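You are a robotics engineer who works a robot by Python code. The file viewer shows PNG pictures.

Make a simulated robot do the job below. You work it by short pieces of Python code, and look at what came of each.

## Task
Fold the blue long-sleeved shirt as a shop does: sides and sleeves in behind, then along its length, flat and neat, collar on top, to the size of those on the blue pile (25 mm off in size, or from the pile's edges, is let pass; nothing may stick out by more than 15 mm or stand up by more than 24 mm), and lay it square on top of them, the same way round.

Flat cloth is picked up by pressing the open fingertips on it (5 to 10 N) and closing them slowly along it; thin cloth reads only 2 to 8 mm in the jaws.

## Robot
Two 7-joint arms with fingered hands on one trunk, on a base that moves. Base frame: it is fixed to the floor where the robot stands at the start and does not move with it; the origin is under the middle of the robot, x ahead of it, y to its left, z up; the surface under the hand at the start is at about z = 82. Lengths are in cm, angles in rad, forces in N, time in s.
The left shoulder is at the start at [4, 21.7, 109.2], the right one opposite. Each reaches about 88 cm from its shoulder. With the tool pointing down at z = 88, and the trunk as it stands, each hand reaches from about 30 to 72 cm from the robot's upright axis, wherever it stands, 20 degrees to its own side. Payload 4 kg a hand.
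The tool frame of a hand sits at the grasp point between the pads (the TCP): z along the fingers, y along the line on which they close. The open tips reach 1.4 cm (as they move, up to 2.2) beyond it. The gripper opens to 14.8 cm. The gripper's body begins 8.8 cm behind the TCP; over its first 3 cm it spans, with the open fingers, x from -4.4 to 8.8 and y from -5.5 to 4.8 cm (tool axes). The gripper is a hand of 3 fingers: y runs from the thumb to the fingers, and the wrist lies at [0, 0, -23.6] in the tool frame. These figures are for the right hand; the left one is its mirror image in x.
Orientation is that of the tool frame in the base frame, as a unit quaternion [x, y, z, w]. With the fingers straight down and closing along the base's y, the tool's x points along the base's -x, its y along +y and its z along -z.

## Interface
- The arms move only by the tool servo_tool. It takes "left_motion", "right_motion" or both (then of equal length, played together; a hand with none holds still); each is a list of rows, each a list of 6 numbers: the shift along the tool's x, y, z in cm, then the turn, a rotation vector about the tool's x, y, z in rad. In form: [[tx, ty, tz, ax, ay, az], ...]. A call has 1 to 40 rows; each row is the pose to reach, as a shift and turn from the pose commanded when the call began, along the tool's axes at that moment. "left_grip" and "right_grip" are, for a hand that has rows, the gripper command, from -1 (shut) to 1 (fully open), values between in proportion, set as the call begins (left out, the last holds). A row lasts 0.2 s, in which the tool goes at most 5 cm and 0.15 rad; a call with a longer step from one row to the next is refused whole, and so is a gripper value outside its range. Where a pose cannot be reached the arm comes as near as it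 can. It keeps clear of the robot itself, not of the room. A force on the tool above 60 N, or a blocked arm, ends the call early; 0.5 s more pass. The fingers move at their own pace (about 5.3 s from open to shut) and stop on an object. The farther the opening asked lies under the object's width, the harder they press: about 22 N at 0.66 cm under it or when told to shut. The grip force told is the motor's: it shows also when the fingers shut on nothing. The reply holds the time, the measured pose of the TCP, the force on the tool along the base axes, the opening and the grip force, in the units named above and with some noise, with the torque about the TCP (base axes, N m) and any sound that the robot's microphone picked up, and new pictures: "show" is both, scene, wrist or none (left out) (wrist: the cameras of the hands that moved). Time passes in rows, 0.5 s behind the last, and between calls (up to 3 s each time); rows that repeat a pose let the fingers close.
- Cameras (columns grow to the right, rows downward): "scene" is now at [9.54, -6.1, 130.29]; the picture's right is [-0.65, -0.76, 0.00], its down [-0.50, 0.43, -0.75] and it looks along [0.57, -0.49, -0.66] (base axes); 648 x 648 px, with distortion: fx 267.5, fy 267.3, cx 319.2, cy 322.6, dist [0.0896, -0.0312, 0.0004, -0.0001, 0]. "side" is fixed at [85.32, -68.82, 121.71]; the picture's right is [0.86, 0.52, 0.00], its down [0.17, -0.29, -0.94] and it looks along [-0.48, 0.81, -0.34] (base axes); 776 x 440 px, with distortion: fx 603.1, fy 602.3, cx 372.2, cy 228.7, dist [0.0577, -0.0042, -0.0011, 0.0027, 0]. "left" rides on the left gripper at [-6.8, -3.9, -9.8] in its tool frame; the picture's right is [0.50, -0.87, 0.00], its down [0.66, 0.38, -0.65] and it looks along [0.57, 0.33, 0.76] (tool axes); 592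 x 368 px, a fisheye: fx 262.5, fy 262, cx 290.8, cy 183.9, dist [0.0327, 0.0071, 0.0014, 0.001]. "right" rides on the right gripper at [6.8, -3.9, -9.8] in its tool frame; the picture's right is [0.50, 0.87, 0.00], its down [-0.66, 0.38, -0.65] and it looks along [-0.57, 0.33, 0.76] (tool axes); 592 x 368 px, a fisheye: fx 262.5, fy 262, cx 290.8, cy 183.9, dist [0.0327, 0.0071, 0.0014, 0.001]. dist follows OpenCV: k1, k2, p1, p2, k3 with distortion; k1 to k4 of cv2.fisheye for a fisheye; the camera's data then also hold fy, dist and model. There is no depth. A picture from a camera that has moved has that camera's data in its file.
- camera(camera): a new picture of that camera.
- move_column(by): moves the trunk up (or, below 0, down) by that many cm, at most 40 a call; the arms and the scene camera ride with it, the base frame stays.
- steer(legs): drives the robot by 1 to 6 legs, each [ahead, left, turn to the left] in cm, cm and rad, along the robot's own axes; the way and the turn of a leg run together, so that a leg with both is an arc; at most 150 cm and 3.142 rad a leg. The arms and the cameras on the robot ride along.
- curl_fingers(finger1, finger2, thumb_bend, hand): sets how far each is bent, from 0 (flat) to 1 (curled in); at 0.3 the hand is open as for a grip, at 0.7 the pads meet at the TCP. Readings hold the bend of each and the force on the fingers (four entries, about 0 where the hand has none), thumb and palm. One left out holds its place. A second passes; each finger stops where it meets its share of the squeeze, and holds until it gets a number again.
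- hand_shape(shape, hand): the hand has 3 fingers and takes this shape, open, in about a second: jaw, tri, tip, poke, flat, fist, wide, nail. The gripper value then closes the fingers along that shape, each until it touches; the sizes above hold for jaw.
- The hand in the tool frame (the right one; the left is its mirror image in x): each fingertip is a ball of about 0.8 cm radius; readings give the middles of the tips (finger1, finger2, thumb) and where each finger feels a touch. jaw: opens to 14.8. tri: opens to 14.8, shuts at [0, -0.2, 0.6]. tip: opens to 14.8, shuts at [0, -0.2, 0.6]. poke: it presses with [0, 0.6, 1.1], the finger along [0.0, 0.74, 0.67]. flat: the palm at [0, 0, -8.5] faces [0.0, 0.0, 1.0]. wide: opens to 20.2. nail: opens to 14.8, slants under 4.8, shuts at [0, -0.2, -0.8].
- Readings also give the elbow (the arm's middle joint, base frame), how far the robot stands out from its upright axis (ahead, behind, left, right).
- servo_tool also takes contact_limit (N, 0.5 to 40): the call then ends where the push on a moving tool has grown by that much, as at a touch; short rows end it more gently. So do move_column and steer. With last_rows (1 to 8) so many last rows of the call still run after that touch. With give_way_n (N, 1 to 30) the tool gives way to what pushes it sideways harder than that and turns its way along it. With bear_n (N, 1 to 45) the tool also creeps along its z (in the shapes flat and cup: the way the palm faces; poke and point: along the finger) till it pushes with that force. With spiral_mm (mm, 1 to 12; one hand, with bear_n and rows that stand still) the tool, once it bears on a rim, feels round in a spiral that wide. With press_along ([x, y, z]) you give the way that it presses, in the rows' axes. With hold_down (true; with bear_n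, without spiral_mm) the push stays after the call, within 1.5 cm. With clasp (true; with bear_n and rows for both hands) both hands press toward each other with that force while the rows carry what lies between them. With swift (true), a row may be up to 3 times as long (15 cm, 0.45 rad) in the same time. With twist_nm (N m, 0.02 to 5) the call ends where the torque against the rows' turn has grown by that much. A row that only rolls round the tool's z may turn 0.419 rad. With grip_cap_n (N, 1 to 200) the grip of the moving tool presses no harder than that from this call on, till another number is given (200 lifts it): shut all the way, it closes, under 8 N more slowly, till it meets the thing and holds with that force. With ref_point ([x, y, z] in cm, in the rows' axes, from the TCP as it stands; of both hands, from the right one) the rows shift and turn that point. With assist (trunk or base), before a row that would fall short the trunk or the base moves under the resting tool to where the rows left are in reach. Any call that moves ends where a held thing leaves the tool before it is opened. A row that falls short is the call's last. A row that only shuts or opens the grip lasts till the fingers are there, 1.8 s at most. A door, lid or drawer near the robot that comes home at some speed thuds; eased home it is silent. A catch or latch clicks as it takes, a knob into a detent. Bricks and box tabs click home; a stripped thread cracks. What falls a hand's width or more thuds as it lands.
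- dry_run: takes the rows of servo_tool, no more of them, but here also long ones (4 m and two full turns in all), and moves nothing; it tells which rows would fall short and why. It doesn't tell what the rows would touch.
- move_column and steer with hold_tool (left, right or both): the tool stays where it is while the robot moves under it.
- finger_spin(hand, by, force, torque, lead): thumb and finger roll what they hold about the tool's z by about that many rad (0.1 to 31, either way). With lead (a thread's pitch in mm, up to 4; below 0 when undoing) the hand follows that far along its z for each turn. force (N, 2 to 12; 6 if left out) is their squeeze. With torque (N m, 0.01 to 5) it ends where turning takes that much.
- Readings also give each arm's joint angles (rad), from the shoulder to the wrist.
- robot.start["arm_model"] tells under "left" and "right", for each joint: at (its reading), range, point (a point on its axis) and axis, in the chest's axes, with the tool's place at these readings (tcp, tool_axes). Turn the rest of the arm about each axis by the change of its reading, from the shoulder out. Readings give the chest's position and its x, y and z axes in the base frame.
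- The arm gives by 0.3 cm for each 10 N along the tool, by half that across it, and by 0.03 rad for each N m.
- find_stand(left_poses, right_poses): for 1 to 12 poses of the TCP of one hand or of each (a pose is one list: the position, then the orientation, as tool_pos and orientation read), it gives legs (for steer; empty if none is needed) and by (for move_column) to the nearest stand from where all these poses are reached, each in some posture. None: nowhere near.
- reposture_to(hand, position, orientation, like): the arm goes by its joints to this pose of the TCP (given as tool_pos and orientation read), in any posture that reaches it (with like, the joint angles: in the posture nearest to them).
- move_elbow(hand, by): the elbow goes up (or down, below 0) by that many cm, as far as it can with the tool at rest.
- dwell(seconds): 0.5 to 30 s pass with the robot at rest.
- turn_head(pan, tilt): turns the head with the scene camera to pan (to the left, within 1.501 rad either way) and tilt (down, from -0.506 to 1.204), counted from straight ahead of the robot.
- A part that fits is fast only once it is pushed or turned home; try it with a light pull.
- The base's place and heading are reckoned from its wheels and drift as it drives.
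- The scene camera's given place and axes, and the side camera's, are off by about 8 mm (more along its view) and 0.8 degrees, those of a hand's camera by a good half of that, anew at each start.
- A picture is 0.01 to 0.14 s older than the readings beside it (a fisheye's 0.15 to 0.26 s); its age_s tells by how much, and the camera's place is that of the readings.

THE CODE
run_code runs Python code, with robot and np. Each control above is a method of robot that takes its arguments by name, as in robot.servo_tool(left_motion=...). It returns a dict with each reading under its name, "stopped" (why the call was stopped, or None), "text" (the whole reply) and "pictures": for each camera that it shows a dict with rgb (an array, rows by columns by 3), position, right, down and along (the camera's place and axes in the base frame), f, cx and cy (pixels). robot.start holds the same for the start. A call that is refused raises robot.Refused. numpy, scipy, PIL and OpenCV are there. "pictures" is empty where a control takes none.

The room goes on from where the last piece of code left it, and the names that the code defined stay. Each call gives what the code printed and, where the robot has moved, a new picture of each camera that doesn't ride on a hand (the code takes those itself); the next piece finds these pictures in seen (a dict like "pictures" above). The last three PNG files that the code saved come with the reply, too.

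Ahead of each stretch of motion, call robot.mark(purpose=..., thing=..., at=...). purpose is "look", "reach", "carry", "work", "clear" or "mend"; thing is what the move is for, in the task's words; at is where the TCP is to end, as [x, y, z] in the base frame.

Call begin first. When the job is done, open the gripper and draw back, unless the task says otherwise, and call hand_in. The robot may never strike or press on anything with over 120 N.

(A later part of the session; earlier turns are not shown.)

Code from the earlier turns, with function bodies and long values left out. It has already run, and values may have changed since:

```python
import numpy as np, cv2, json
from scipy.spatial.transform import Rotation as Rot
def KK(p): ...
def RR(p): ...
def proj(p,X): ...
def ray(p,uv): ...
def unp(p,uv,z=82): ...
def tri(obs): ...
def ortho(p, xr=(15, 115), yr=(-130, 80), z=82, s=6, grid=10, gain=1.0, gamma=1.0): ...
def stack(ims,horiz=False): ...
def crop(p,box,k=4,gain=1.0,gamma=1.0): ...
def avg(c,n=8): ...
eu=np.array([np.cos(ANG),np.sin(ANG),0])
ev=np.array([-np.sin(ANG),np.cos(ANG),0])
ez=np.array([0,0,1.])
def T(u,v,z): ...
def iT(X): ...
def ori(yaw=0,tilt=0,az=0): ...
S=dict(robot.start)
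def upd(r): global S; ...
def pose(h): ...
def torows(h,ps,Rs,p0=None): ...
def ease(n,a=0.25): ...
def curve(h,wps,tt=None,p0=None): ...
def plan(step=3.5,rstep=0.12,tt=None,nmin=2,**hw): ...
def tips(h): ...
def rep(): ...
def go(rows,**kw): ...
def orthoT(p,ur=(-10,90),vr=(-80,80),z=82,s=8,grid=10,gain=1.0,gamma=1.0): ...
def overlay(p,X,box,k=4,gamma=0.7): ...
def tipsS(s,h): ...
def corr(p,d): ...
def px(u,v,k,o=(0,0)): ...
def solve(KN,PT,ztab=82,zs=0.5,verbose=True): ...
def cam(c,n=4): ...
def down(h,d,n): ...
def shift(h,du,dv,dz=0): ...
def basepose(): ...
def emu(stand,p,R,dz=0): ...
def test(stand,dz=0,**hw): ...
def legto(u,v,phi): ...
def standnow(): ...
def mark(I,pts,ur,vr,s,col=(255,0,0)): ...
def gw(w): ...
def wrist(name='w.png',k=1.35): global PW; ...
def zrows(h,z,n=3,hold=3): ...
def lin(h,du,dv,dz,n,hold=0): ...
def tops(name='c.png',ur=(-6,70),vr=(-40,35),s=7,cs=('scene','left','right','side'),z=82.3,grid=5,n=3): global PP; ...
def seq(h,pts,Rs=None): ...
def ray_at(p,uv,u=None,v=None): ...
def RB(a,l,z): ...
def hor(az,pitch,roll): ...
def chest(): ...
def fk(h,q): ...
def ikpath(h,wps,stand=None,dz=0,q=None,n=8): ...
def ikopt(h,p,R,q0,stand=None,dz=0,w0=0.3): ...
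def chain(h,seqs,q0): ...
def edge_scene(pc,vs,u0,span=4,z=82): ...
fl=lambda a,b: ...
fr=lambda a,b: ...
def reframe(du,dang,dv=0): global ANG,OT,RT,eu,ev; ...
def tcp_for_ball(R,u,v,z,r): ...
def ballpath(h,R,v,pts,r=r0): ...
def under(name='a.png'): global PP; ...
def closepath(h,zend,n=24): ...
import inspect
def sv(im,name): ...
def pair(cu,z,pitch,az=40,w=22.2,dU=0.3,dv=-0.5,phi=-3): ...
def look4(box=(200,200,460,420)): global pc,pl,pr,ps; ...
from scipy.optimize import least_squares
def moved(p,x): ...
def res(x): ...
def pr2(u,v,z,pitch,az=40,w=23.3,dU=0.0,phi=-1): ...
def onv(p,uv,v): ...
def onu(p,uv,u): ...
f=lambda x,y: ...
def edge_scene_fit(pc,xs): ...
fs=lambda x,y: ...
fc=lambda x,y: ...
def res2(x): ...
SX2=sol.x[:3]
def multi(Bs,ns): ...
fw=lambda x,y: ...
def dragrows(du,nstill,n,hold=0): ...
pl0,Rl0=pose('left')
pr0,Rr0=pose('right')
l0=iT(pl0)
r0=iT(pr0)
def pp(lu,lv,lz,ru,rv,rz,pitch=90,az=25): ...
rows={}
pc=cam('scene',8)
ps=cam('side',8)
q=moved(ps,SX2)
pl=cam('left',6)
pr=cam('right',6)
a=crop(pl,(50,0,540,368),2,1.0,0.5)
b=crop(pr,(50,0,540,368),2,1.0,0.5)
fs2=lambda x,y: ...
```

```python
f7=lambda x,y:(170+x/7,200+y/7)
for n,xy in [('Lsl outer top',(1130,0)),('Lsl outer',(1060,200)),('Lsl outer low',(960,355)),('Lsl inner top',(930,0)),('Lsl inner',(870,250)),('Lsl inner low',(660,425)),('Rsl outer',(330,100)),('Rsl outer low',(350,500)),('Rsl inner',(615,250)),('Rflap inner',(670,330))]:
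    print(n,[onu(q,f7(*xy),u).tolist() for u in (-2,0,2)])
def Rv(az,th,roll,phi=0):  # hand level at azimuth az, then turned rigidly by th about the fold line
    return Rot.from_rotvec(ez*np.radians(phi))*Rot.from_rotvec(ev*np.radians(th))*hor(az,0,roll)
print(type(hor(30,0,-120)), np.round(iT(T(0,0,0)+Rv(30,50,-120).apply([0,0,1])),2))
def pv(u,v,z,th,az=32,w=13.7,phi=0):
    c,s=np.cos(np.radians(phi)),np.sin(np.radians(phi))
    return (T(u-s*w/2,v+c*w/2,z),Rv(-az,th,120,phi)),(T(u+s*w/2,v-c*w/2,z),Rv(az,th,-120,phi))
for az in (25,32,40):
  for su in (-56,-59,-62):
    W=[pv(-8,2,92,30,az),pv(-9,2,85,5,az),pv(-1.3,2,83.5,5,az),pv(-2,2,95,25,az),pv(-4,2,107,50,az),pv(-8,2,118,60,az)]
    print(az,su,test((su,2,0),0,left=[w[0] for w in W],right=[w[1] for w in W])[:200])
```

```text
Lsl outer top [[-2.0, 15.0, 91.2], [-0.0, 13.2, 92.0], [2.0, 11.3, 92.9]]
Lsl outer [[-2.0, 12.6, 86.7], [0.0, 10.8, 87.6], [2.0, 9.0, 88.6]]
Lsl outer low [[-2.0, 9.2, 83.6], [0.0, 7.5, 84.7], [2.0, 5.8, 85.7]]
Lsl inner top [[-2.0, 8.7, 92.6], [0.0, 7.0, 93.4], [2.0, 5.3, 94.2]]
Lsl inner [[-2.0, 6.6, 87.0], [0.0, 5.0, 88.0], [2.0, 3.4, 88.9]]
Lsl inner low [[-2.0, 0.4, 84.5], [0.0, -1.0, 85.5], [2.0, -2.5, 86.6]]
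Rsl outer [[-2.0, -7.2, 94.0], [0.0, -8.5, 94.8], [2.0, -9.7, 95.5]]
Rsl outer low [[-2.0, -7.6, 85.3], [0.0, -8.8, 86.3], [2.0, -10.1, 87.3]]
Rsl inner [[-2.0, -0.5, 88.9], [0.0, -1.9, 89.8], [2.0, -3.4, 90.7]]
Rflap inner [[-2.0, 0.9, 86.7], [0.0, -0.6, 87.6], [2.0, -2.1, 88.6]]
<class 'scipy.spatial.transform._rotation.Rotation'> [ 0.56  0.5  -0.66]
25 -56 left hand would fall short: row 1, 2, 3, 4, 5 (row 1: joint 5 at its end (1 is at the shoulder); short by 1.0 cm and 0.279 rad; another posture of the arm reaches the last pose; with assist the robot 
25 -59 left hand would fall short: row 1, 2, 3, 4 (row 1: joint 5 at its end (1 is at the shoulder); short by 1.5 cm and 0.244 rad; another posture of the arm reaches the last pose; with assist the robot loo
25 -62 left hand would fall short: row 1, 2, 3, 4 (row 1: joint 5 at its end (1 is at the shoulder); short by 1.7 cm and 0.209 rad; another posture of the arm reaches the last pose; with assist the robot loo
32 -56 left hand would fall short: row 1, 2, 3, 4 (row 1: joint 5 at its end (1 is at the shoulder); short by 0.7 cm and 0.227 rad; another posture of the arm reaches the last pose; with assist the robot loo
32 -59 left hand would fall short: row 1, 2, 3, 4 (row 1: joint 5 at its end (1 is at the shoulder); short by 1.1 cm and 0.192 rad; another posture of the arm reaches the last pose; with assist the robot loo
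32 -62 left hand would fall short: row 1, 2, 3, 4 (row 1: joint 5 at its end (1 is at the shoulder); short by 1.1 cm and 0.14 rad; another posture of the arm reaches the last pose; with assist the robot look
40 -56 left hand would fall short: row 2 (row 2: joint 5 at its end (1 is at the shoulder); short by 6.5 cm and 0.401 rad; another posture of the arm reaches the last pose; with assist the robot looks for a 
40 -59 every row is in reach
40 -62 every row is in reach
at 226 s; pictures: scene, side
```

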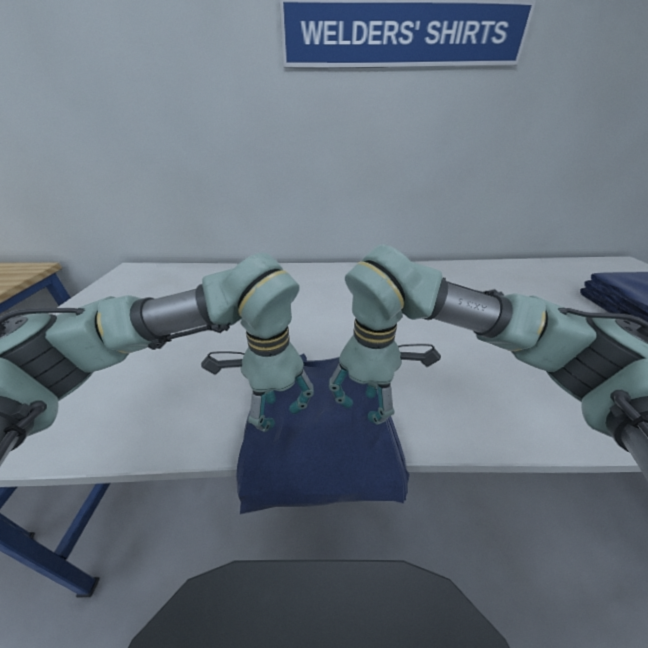

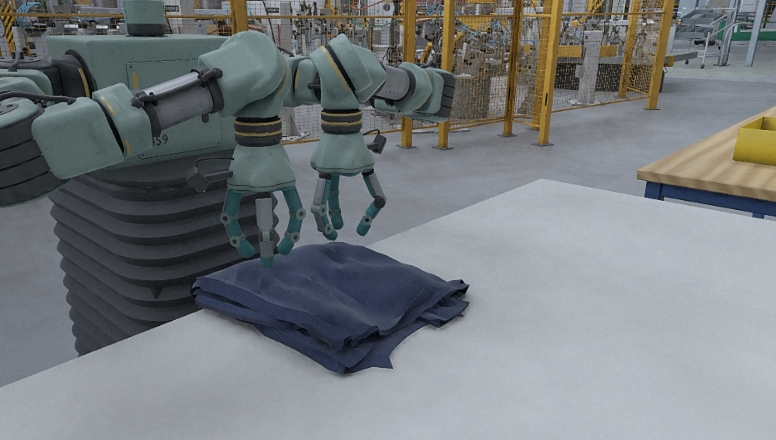

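```python
for az,ths in [(40,(55,50,45,40)),(30,(55,50,45,40))]:
  for th in ths:
    W=[pv(20,-102,118,60,az,12.8),pv(40,-102,108,58,az,12.8),pv(55.5,-102,94,th,az,12.8)]
    print(az,th,test((-23,-102,0),0,left=[w[0] for w in W],right=[w[1] for w in W])[:170])
for u,z,p,az in [(58,98,45,20),(60,98,40,15),(62,99,33,12),(62,99,28,12),(63,99,22,12)]:
    W=[pv(40,-102,108,58,35,12.8),pv(55.5,-102,94,45,35,12.8),pr2(u,-102,z,p,az,w=12.8,phi=0)]
    print(u,z,p,az,test((-23,-102,0),0,left=[w[0] for w in W],right=[w[1] for w in W])[:170])
print(S['left_bend'],S['left_shape'])
```

```text
40 55 every row is in reach
40 50 every row is in reach
40 45 every row is in reach
40 40 every row is in reach
30 55 every row is in reach
30 50 every row is in reach
30 45 every row is in reach
30 40 every row is in reach
58 98 45 20 every row is in reach
60 98 40 15 every row is in reach
62 99 33 12 every row is in reach
62 99 28 12 every row is in reach
63 99 22 12 every row is in reach
[0.6, 0.59, 0.59] jaw
at 226 s; pictures: scene, side
```

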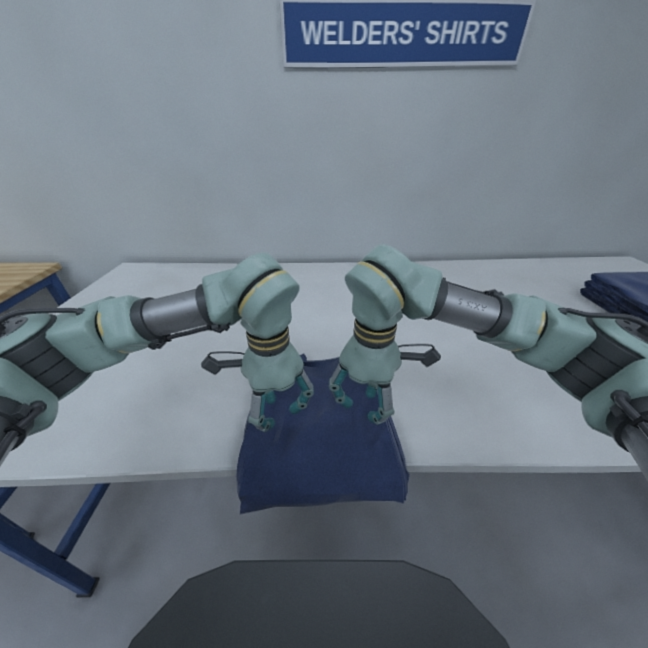

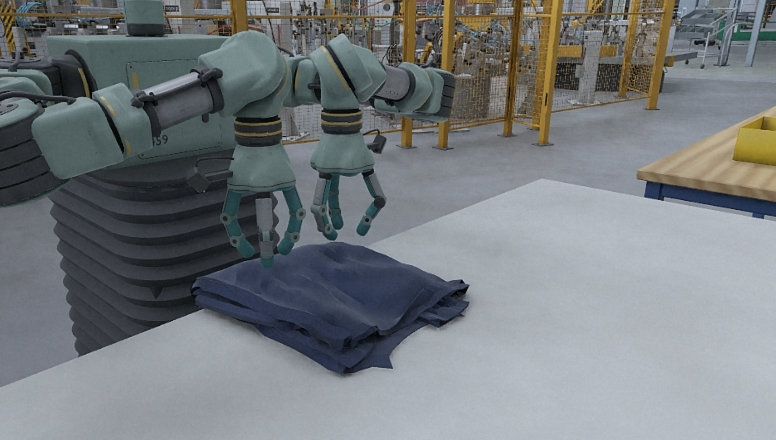

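```python
for az,u,z in [(40,55.5,94),(30,55.5,94),(40,53,97),(30,58,97)]:
  for th in (55,60,65,70,80):
    W=[pv(20,-102,118,60,az,12.8),pv(40,-102,108,58,az,12.8),pv(u,-102,z,th,az,12.8)]
    t=test((-23,-102,0),0,left=[w[0] for w in W],right=[w[1] for w in W]); print(az,u,z,th,t[:130])
    if 'every' not in t: break
```

```text
40 55.5 94 55 every row is in reach
40 55.5 94 60 left hand would fall short: row 3 (row 3: the arm is stretched; short by 0.8 cm and 0.0 rad; no clear posture reaches the last pos
30 55.5 94 55 every row is in reach
30 55.5 94 60 every row is in reach
30 55.5 94 65 left hand would fall short: row 3 (row 3: the arm is stretched; short by 1.4 cm and 0.0 rad; no clear posture reaches the last pos
40 53 97 55 every row is in reach
40 53 97 60 every row is in reach
40 53 97 65 every row is in reach
40 53 97 70 left hand would fall short: row 3 (row 3: the arm is stretched; short by 1.1 cm and 0.017 rad; no clear posture reaches the last p
30 58 97 55 left hand would fall short: row 3 (row 3: the arm is stretched; short by 0.8 cm and 0.0 rad; no clear posture reaches the last pos
at 226 s; pictures: scene, side
```

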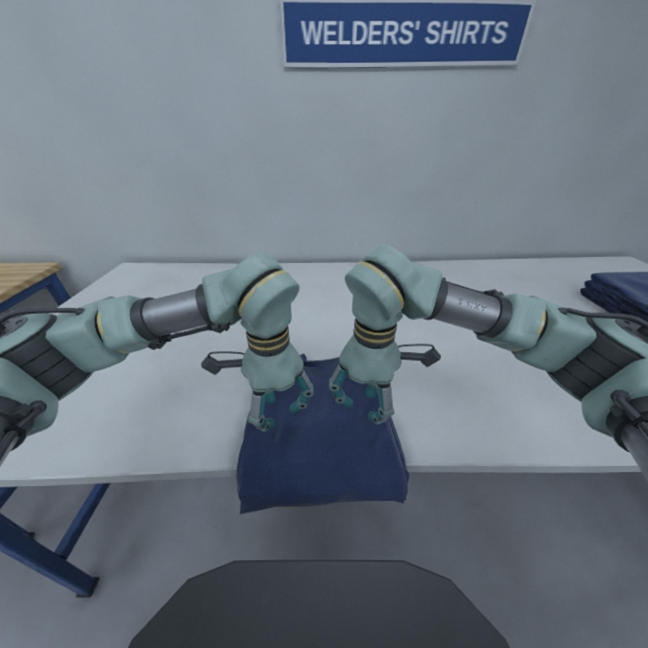

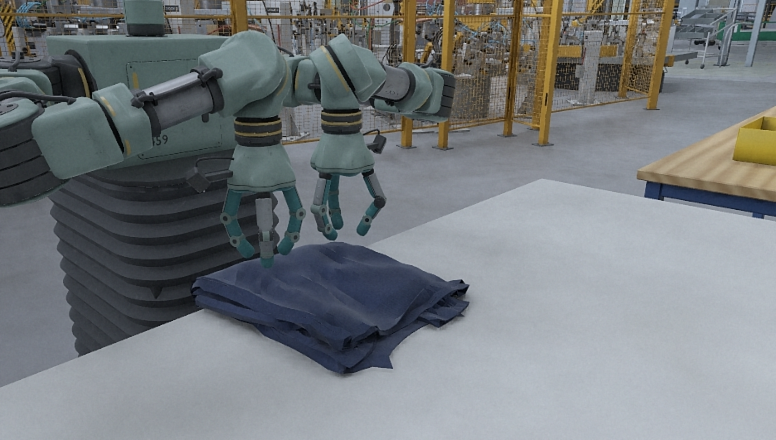

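```python
robot.mark(purpose='reach',thing='fold of the blue shirt at the table edge',at=[float(x) for x in T(-1,-5.6,86.5)])
upd(robot.steer(legs=[legto(-60.5,0.9,0)])); rep(); print(standnow())
pc=cam('scene',8)
try: print(edge_scene(pc,[-60,-45,-30,-22,25,35,50,65],0.5))
except Exception as e: print(e)
sv(orthoT(pc,(-12,40),(-22,26),84,20,5,1.0,0.55),'a.png')
for az in (40,43):
  for z in (86,87.5):
    W=[pv(-12,0.8,90,55,az-6,14),pv(-10.5,0.8,88.5,25,az,13.4),pv(-9.5,0.8,z,6,az,12.8),pv(-1.3,0.8,z,6,az,12.8),pv(-2,0.8,95,25,az,12.8),pv(-4,0.8,107,50,az,12.8),pv(-8,0.8,118,60,az,12.8)]
    rows=plan(left=[w[0] for w in W],right=[w[1] for w in W])
    print(az,z,len(rows['left_motion']),robot.dry_run(**rows)['text'].split('\n')[0][:250])
```

```text
t 228.0 stopped None base [-32.32, 9.07, -0.183] chest z 108.87
left uvz [-15.62   8.34  90.02] F [-0.4, -0.2, 0.7] w 4.14 gf 0.0 ff [0.0, 0.0, 0.1, 0.0, 0.1, 0.1] q [ 1.5   0.42 -1.32  1.9  -2.39  2.28  1.27] elb [-22.  35. 107.]
   tips [[-18.18, 9.52, 89.49], [-15.44, 5.61, 89.45], [-13.36, 10.0, 89.55]]
right uvz [-14.91  -7.02  90.68] F [0.2, 0.7, 0.1] w 3.83 gf 0.0 ff [0.1, 0.0, 0.0, 0.0, 0.0, 0.0] q [ 1.49  0.43 -1.28  1.88 -2.42  2.33  1.18] elb [-22. -33. 107.]
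   tips [[-17.41, -8.22, 90.07], [-14.71, -4.27, 90.07], [-12.55, -8.6, 90.08]]
[-60.31   1.25  -0.29]
[(-60, np.float64(4.15), np.float64(-1.7)), (-45, np.float64(-1.55), np.float64(0.35)), (-30, np.float64(0.45), np.float64(-1.45)), (-22, np.float64(-1.55), np.float64(0.5)), (25, np.float64(-1.4), np.float64(3.45)), (35, np.float64(-1.45), np.float64(0.7)), (50, np.float64(-1.35), np.float64(0.85)), (65, np.float64(0.95), np.float64(1.75))]
Traceback (most recent call last):
  File "code92", line 12, in <module>
    print(az,z,len(rows['left_motion']),robot.dry_run(**rows)['text'].split('\n')[0][:250])
                                        ~~~~~~~~~~~~~^^^^^^^^
Refused: the rows must be a list of 1 to 40 entries
at 228 s; pictures: scene, side, a.png
```

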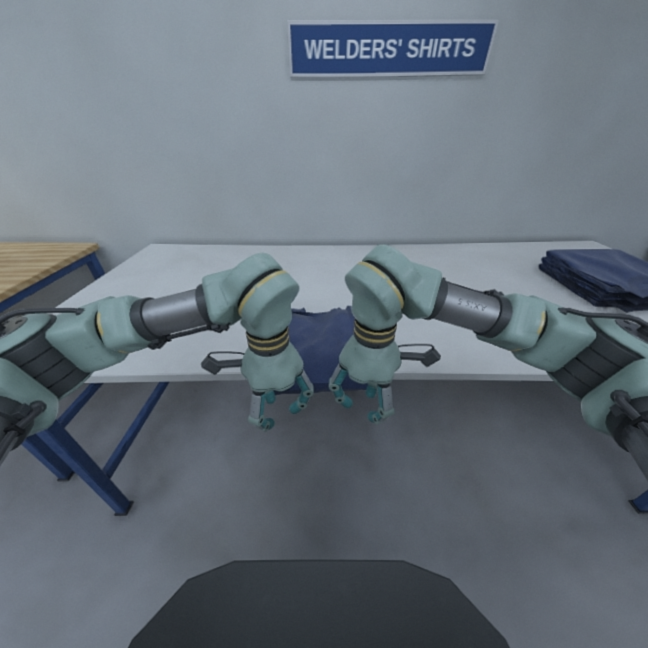

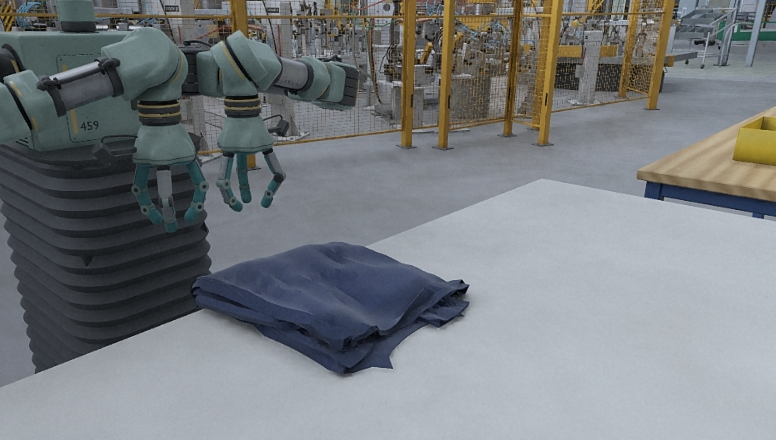

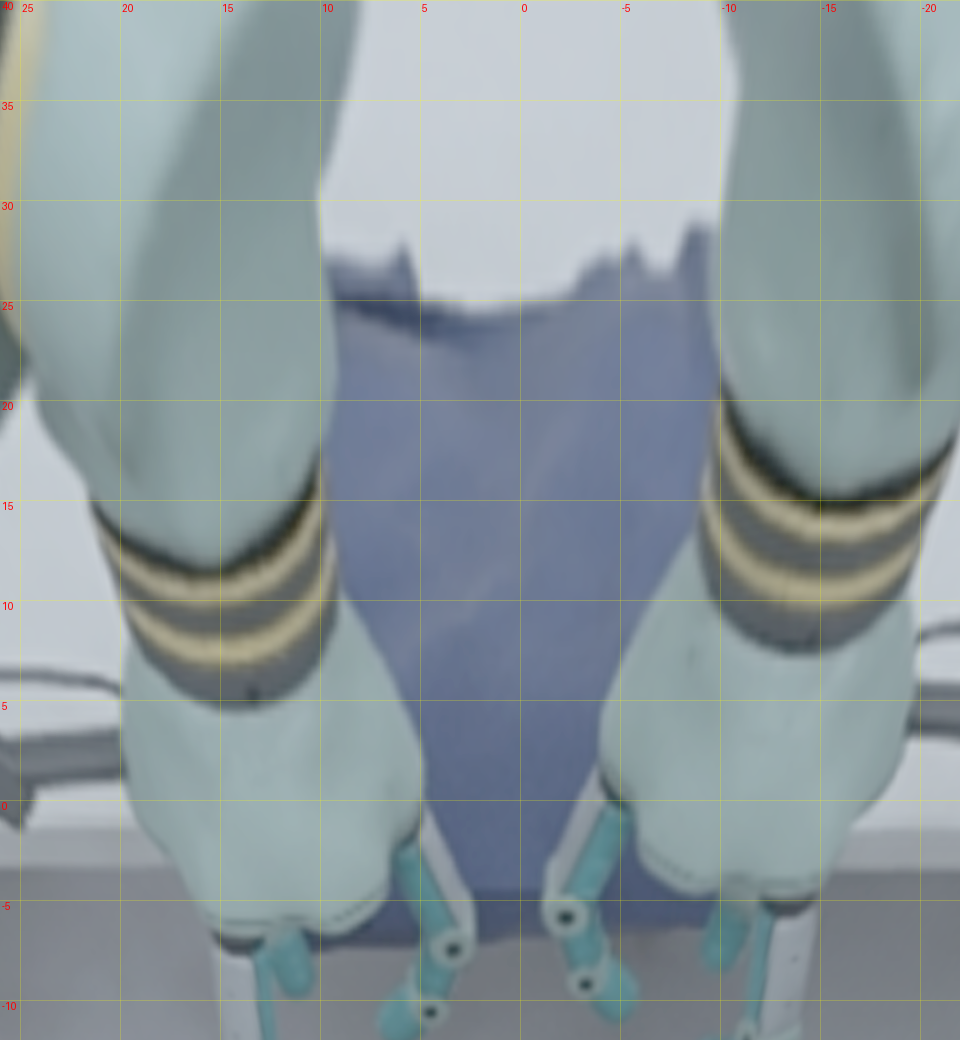

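```python
def dr(W):
    rows={'left_motion':torows('left',[w[0][0] for w in W],[w[0][1] for w in W]),'right_motion':torows('right',[w[1][0] for w in W],[w[1][1] for w in W])}
    t=robot.dry_run(**rows)['text'].split('\n'); return ' | '.join(x[:200] for x in t if 'fingertips' not in x)
for az in (40,43,46):
  for z in (85.5,87.5):
    W=[pr2(-12,0.8,90,55,az,14,phi=0),pr2(-10.5,0.8,88.5,25,az+2,13.4,phi=0),pv(-9.5,0.8,z,6,az,12.8),pv(-1.3,0.8,z,6,az,12.8),pv(-2,0.8,95,25,az,12.8),pv(-4,0.8,107,50,az,12.8),pv(-8,0.8,118,60,az,12.8)]
    print(az,z,dr(W))
```

```text
40 85.5 left hand would fall short: row 2, 3, 4 (row 2: joint 5 at its end (1 is at the shoulder); short by 0.6 cm and 0.157 rad; another posture of the arm reaches the last pose; with assist the robot looks  | right hand would fall short: row 2, 3 (row 2: joint 5 at its end (1 is at the shoulder); short by 0.4 cm and 0.087 rad; another posture of the arm reaches the last pose; with assist the robot looks fo
40 87.5 left hand would fall short: row 2, 3, 4 (row 2: joint 5 at its end (1 is at the shoulder); short by 0.6 cm and 0.157 rad; another posture of the arm reaches the last pose; with assist the robot looks  | right hand would fall short: row 2, 3 (row 2: joint 5 at its end (1 is at the shoulder); short by 0.4 cm and 0.087 rad; another posture of the arm reaches the last pose; with assist the robot looks fo
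43 85.5 every row is in reach
43 87.5 every row is in reach
46 85.5 every row is in reach
46 87.5 every row is in reach
at 228 s; pictures: scene, side
```

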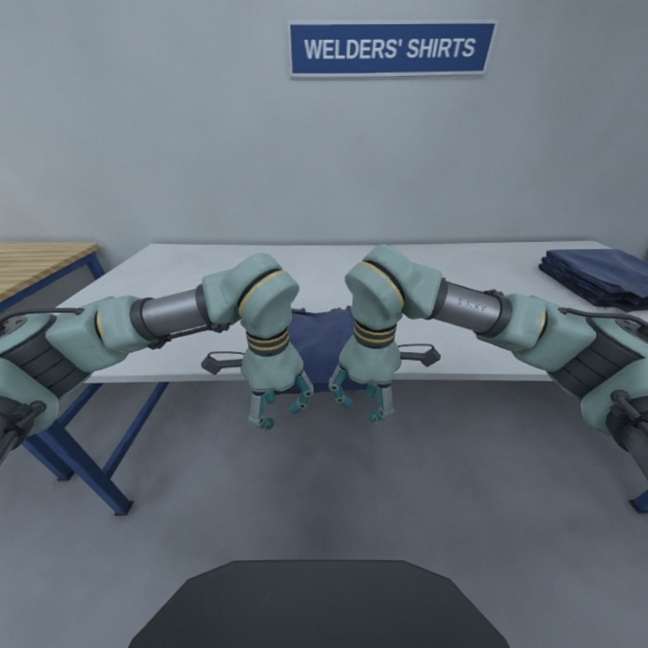

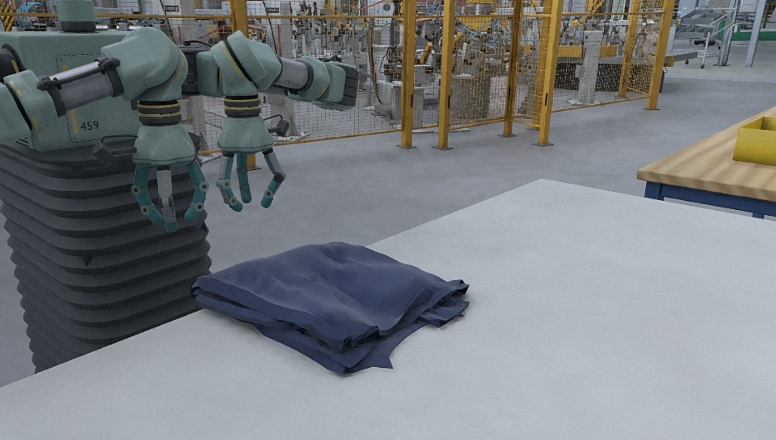

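```python
AZ=43
W=[pr2(-13,0.8,90,55,41,14.4,phi=0),pr2(-11.5,0.8,88.5,25,45,13.4,phi=0),pv(-10,0.8,87.3,6,AZ,12.8)]
rows=plan(step=3.5,rstep=0.13,left=[w[0] for w in W],right=[w[1] for w in W])
t=robot.dry_run(**rows)['text'].split('\n')[0]; print(len(rows['left_motion']),t)
if 'every' in t:
    r=go(rows); rep()
    for h in ['left','right']:
        r=robot.curl_fingers(finger1=0.3,finger2=0.675,thumb_bend=0.675,hand=h); upd(r); print(r['text'][:120])
    rep(); print(S['left_bend'],S['right_bend'])
    pc=cam('scene',8); ps=cam('side',8); pl=cam('left',6); pr=cam('right',6)
    sv(crop(ps,(60,170,460,400),4,1.0,0.55),'b.png')
    a=crop(pl,(50,0,540,368),2,1.0,0.5); b=crop(pr,(50,0,540,368),2,1.0,0.5)
    sv(np.hstack([np.asarray(a),np.asarray(b)]),'c.png')
    sv(orthoT(pc,(-20,35),(-22,26),84,20,5,1.0,0.55),'a.png')
```

```text
15 every row is in reach
t 231.5 stopped None base [-32.32, 9.07, -0.183] chest z 108.89
left uvz [-10.09   7.24  87.29] F [0.2, -1.2, -1.9] w 4.15 gf 0.1 ff [0.1, 0.0, 0.0, 0.0, 0.0, 0.0] q [ 0.21  0.53 -0.47  2.22 -2.72  0.67  1.  ] elb [-47.  40.  78.]
   tips [[-10.01, 6.86, 84.45], [-11.17, 5.1, 88.74], [-7.92, 8.7, 88.42]]
right uvz [-10.03  -5.68  87.36] F [-2.2, -1.1, 0.6] w 3.83 gf 0.1 ff [0.0, 0.0, 0.0, 0.0, 0.0, 0.0] q [ 0.26  0.61 -0.55  2.21 -2.76  0.59  1.15] elb [-46. -40.  80.]
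   tips [[-9.86, -5.27, 84.56], [-11.08, -3.51, 88.83], [-7.79, -7.05, 88.6]]
time: 232.9
left_tool_pos: [18.17, 6.09, 87.3]
left_orientation: [0.565, -0.468, 0.66, 0.162]
left_ft_force: [0.4, -0.9,
time: 234.4
left_tool_pos: [18.16, 6.09, 87.29]
left_orientation: [0.565, -0.468, 0.66, 0.162]
left_ft_force: [0.4, -1.2
t 234.4 stopped None base [-32.32, 9.07, -0.183] chest z 108.88
left uvz [-10.1    7.25  87.29] F [0.4, -1.2, -2.2] w 7.43 gf 0.0 ff [0.0, 0.1, 0.1, 0.0, 0.0, 0.1] q [ 0.21  0.53 -0.47  2.22 -2.72  0.67  1.  ] elb [-47.  40.  78.]
   tips [[-10.51, 6.83, 79.12], [-10.38, 5.94, 87.98], [-8.77, 7.69, 87.84]]
right uvz [-10.04  -5.66  87.35] F [-1.9, -0.9, 0.7] w 6.36 gf 0.1 ff [0.1, 0.0, 0.1, 0.0, 0.1, 0.1] q [ 0.26  0.61 -0.55  2.21 -2.76  0.59  1.15] elb [-46. -40.  80.]
   tips [[-10.22, -5.0, 80.24], [-10.43, -4.35, 88.07], [-8.81, -6.07, 87.85]]
[0.3, 0.67, 0.67] [0.36, 0.67, 0.67]
at 234 s; pictures: scene, side, b.png, c.png, a.png
```

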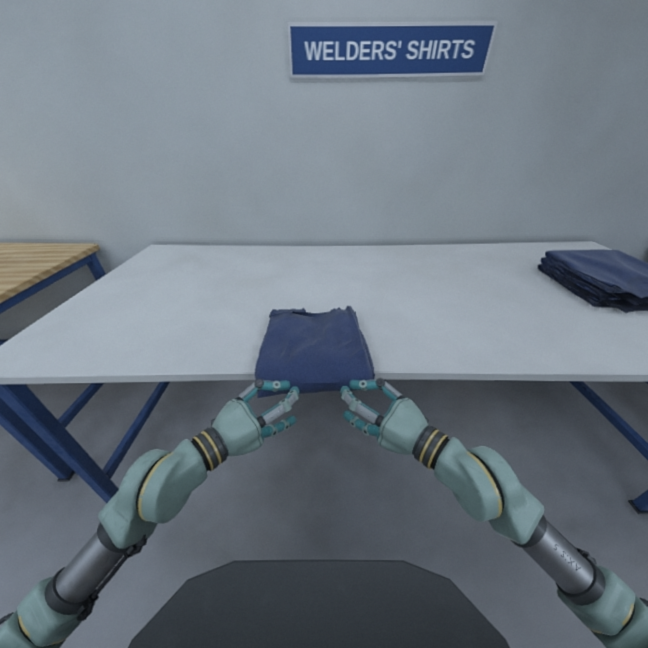

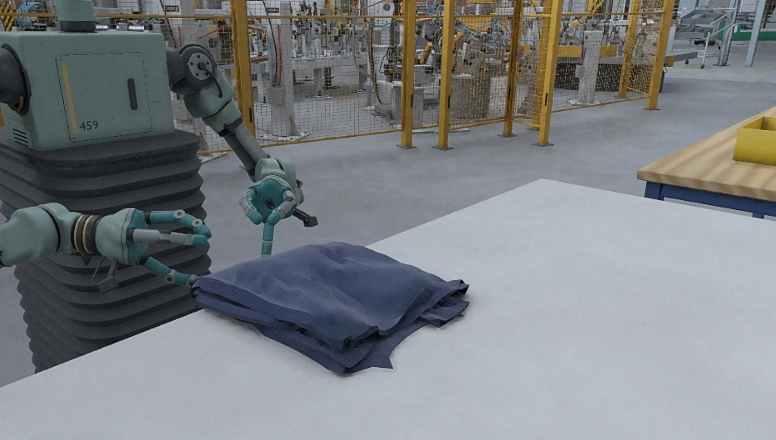

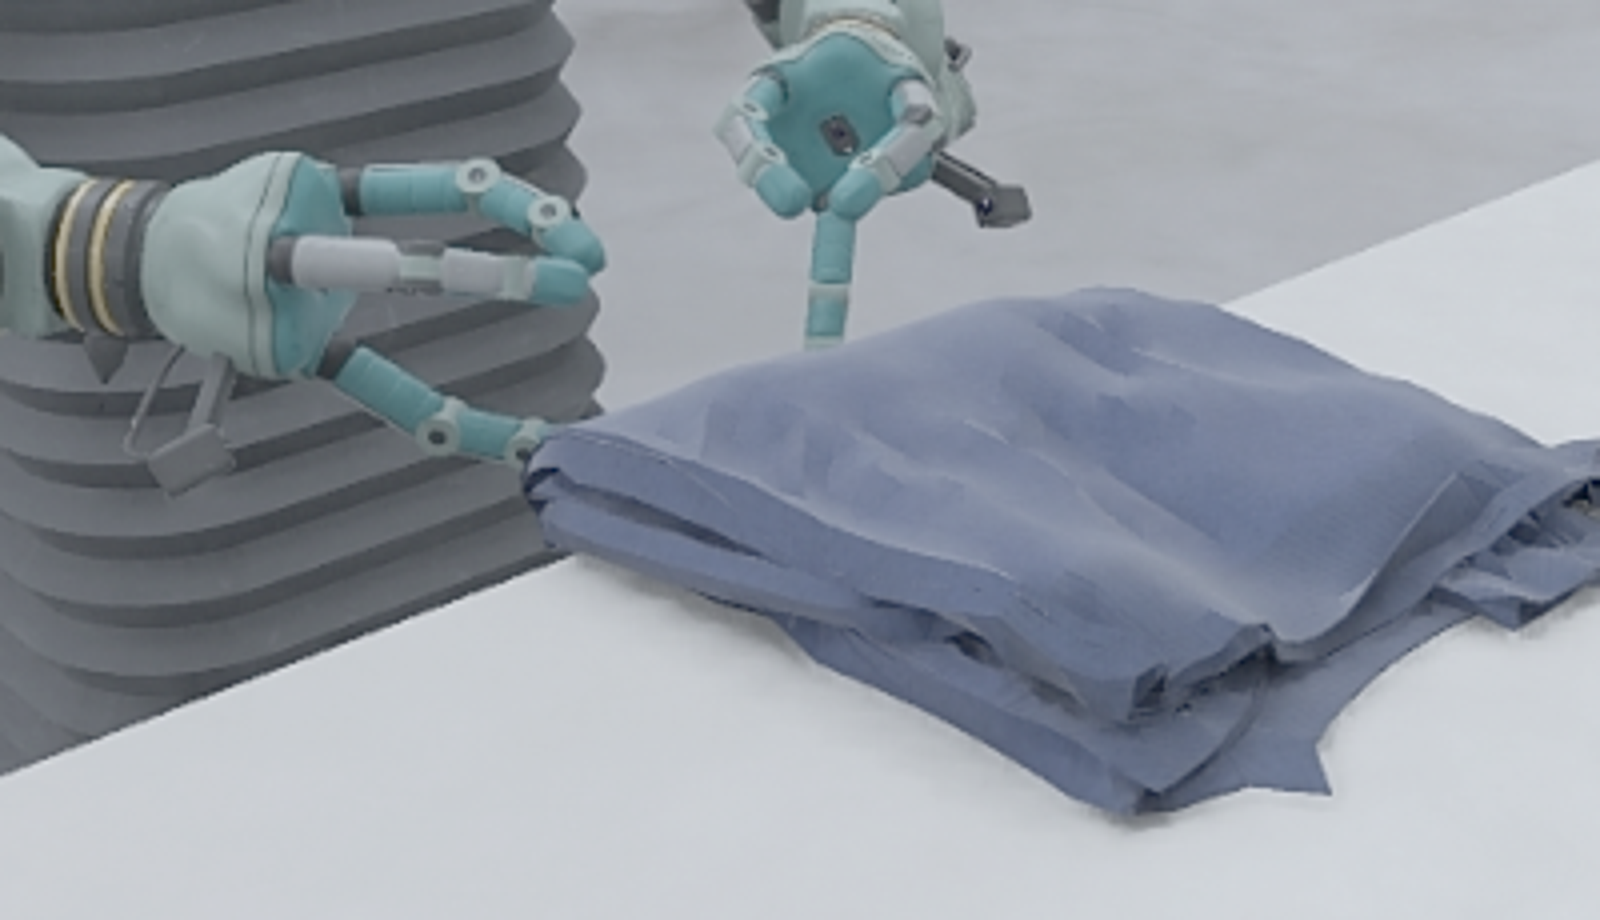

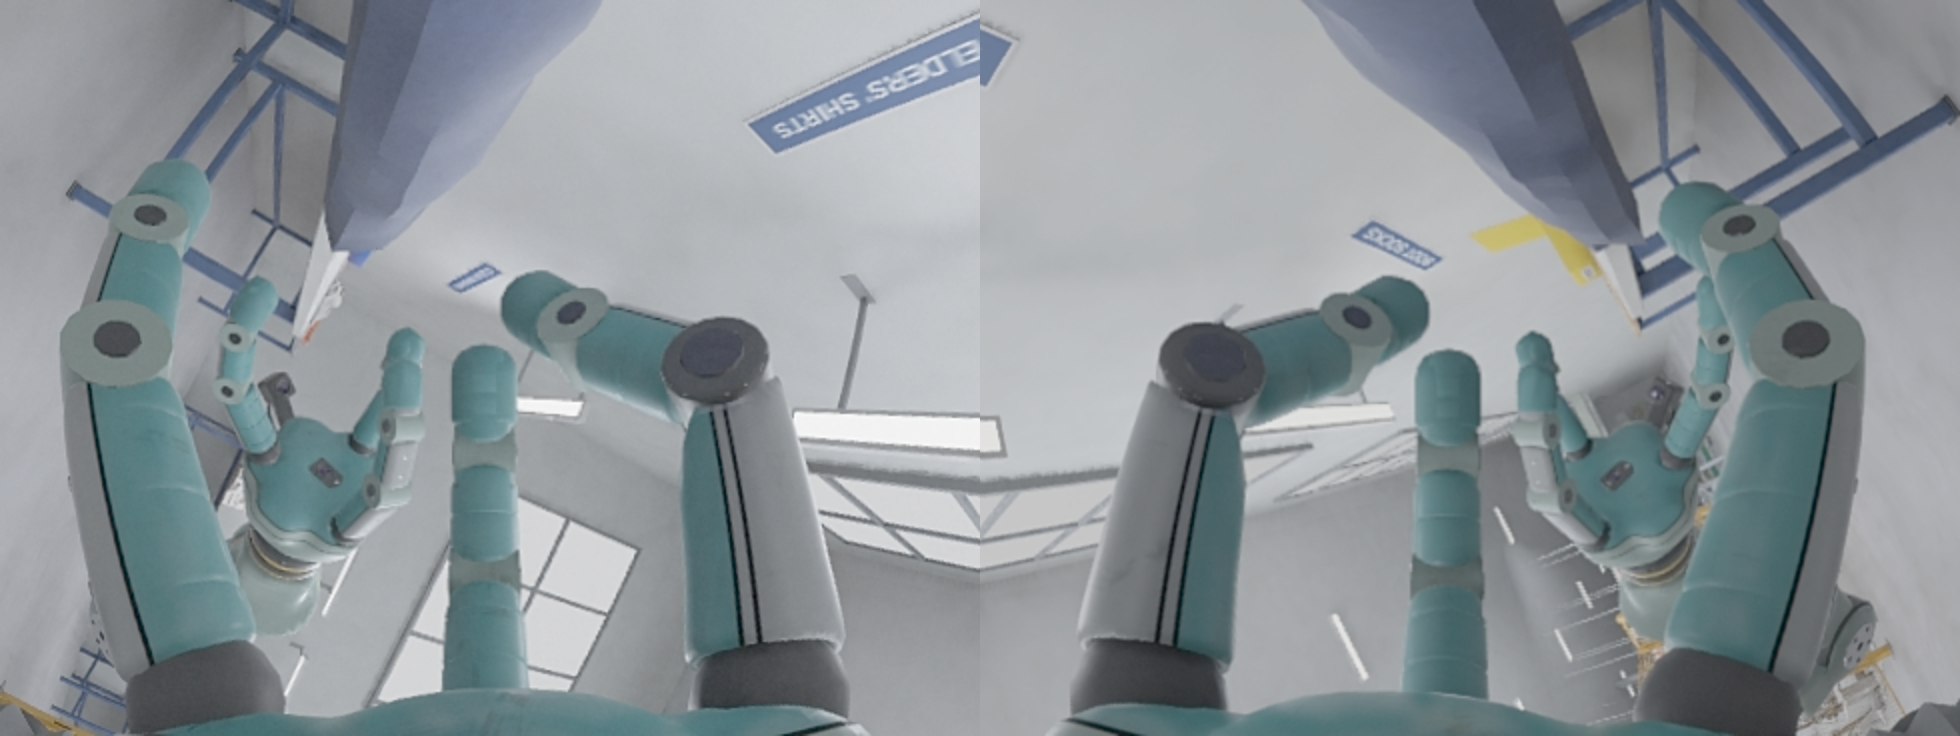

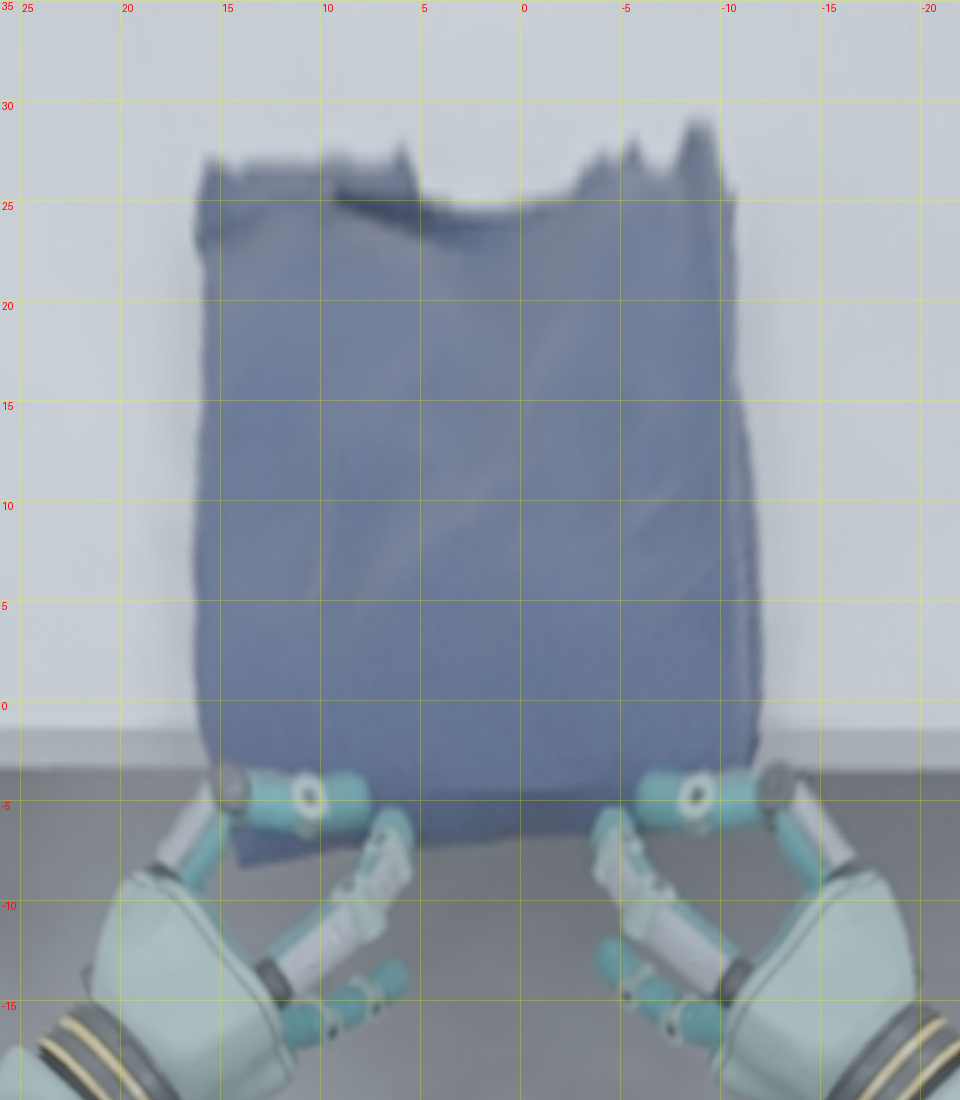

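```python
fs3=lambda x,y:(60+x/4,170+y/4)
tR=np.array(tips('right')); tL=np.array(tips('left'))
print(proj(q,np.array([tR[2],tR[1],tL[1],tL[2]])))
obs=np.array([fs3(572,282),fs3(586,252),fs3(790,198),fs3(850,200)]); X=np.array([tR[2],tR[1],tL[1],tL[2]]); print(obs)
sol=least_squares(res2,[*SX2,0]); print(sol.x,np.round(sol.fun[:8],1)); SX3=sol.x[:3]
def edgeS(pc,cols,zz=82):
    g=pc['rgb'].astype(float).mean(2); out=[]
    for v in cols:
        y0=proj(pc,T(0.5,v,zz)[None])[0]; x=int(round(y0[0])); y=int(round(y0[1]))
        col=g[y-4:y+4,x-3:x+4].mean(1); d=-np.diff(col); i=int(np.argmax(d)); lo=max(i-1,0); w=np.clip(d[lo:i+2],0,None)
        yy=y-4+0.5+(np.arange(lo,lo+len(w))*w).sum()/w.sum(); out.append(np.round(iT(unp(pc,(x,yy),zz))[0,:2],2).tolist())
    return out
print(edgeS(pc,[-50,-35,-22,-17,22,28,40,55],79.5))
sv(crop(pc,(200,360,440,400),6,1,1),'a.png')
for p_ in (pl,pr): print(np.round(iT(np.array(p_['position'])),1))
def ov(p,name,box,k=4):
    im=crop(p,box,k,1.0,0.6); from PIL import ImageDraw; d=ImageDraw.Draw(im)
    for z,c in [(82,'red'),(79.5,'yellow')]:
        P=proj(p,np.array([T(0.6,v,z) for v in np.arange(-130,85,3.0)]))
        for x,y in P:
            x=(x+0.5-box[0])*k; y=(y+0.5-box[1])*k; d.ellipse([x-1.5,y-1.5,x+1.5,y+1.5],fill=c)
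    return im
sv(np.hstack([np.asarray(ov(pl,'',(160,0,300,200),5)),np.asarray(ov(pr,'',(290,0,430,200),5))]),'c.png')
```

```text
[[201.49716024 241.01162721]
 [205.28019561 234.33694975]
 [258.61041262 219.58596509]
 [272.87558886 220.07661479]]
[[203.  240.5]
 [206.5 233. ]
 [257.5 219.5]
 [272.5 220. ]]
[-0.64933104  0.21456607  0.02746885  0.86856163] [-0.7 -0.1 -0.5  0.4  0.9 -0.3  0.4 -0.3]
[[0.7, -50.13], [0.75, -35.14], [0.74, -22.05], [0.72, -17.11], [0.92, 22.11], [0.88, 28.17], [0.82, 40.24], [0.9, 55.18]]
[-13.2  18.9  83.7]
[-13.4 -17.2  83.3]
at 234 s; pictures: a.png, c.png
```

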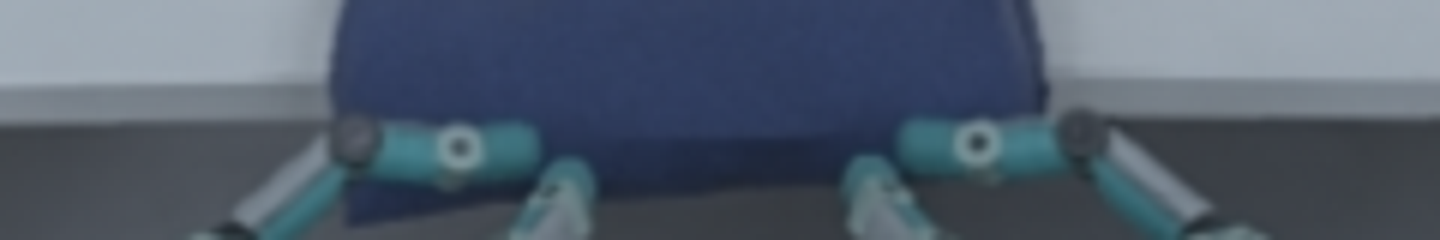

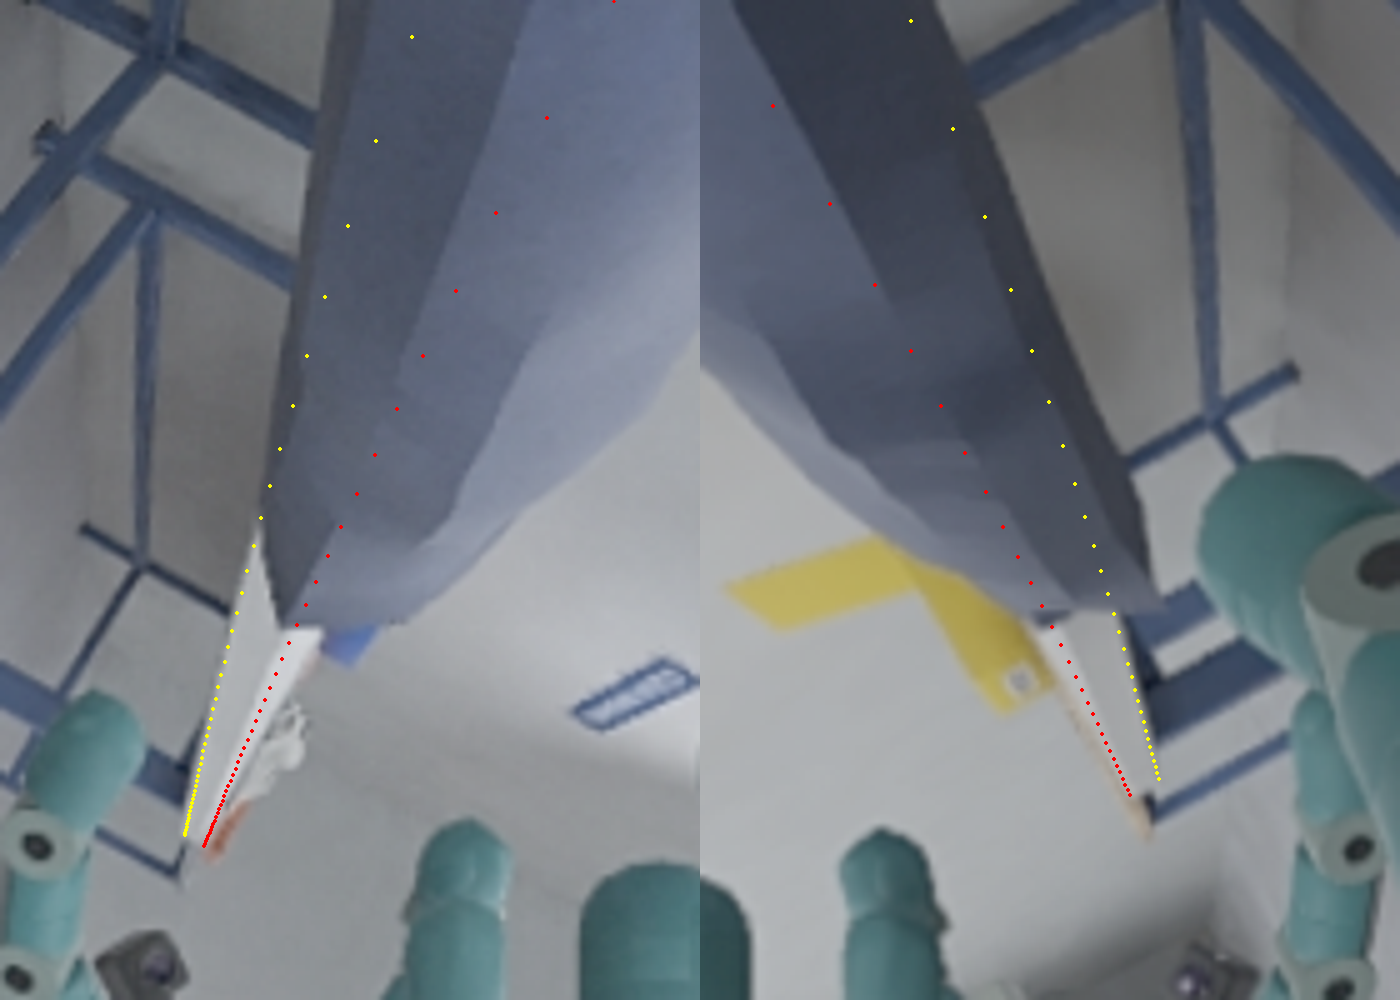

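```python
VC=1.15; WW=13.7
W=[pv(-4,VC,87.1,6,AZ,WW),pv(-1.0,VC,86.9,6,AZ,WW),pv(-0.4,VC,85.4,6,AZ,WW)]
rows=multi(W,[4,3,3]); t=robot.dry_run(**rows)['text'].split('\n')[0]; print(t)
if 'every' in t:
    r=go(rows); rep(); print(S['left_bend'],S['right_bend'])
    pc=cam('scene',8); ps=cam('side',8); pl=cam('left',6); pr=cam('right',6)
    sv(crop(ps,(60,170,460,400),4,1.0,0.55),'b.png')
    a=crop(pl,(50,0,540,368),2,1.0,0.5); b=crop(pr,(50,0,540,368),2,1.0,0.5)
    sv(np.hstack([np.asarray(a),np.asarray(b)]),'c.png')
    sv(orthoT(pc,(-20,35),(-22,26),84,20,5,1.0,0.55),'a.png')
```

```text
every row is in reach
t 236.9 stopped None base [-32.32, 9.07, -0.183] chest z 108.81
left uvz [-0.38  7.99 85.44] F [1.7, -0.7, -2.0] w 7.46 gf 0.1 ff [0.0, 0.1, 0.1, 0.1, 0.0, 0.0] q [ 0.43  0.5  -0.55  1.86 -2.37  0.5   0.78] elb [-40.  39.  80.]
   tips [[-0.78, 7.56, 77.27], [-0.66, 6.67, 86.13], [0.96, 8.42, 85.99]]
right uvz [-0.43 -5.7  85.38] F [-2.1, -0.6, 1.4] w 7.34 gf 0.1 ff [0.0, 0.0, 0.0, 0.0, 0.1, 0.0] q [ 0.47  0.54 -0.62  1.85 -2.39  0.45  0.87] elb [-40. -38.  81.]
   tips [[-0.87, -5.36, 77.33], [-0.83, -4.38, 86.09], [0.8, -6.1, 85.88]]
[0.3, 0.67, 0.67] [0.3, 0.67, 0.67]
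at 237 s; pictures: scene, side, b.png, c.png, a.png
```

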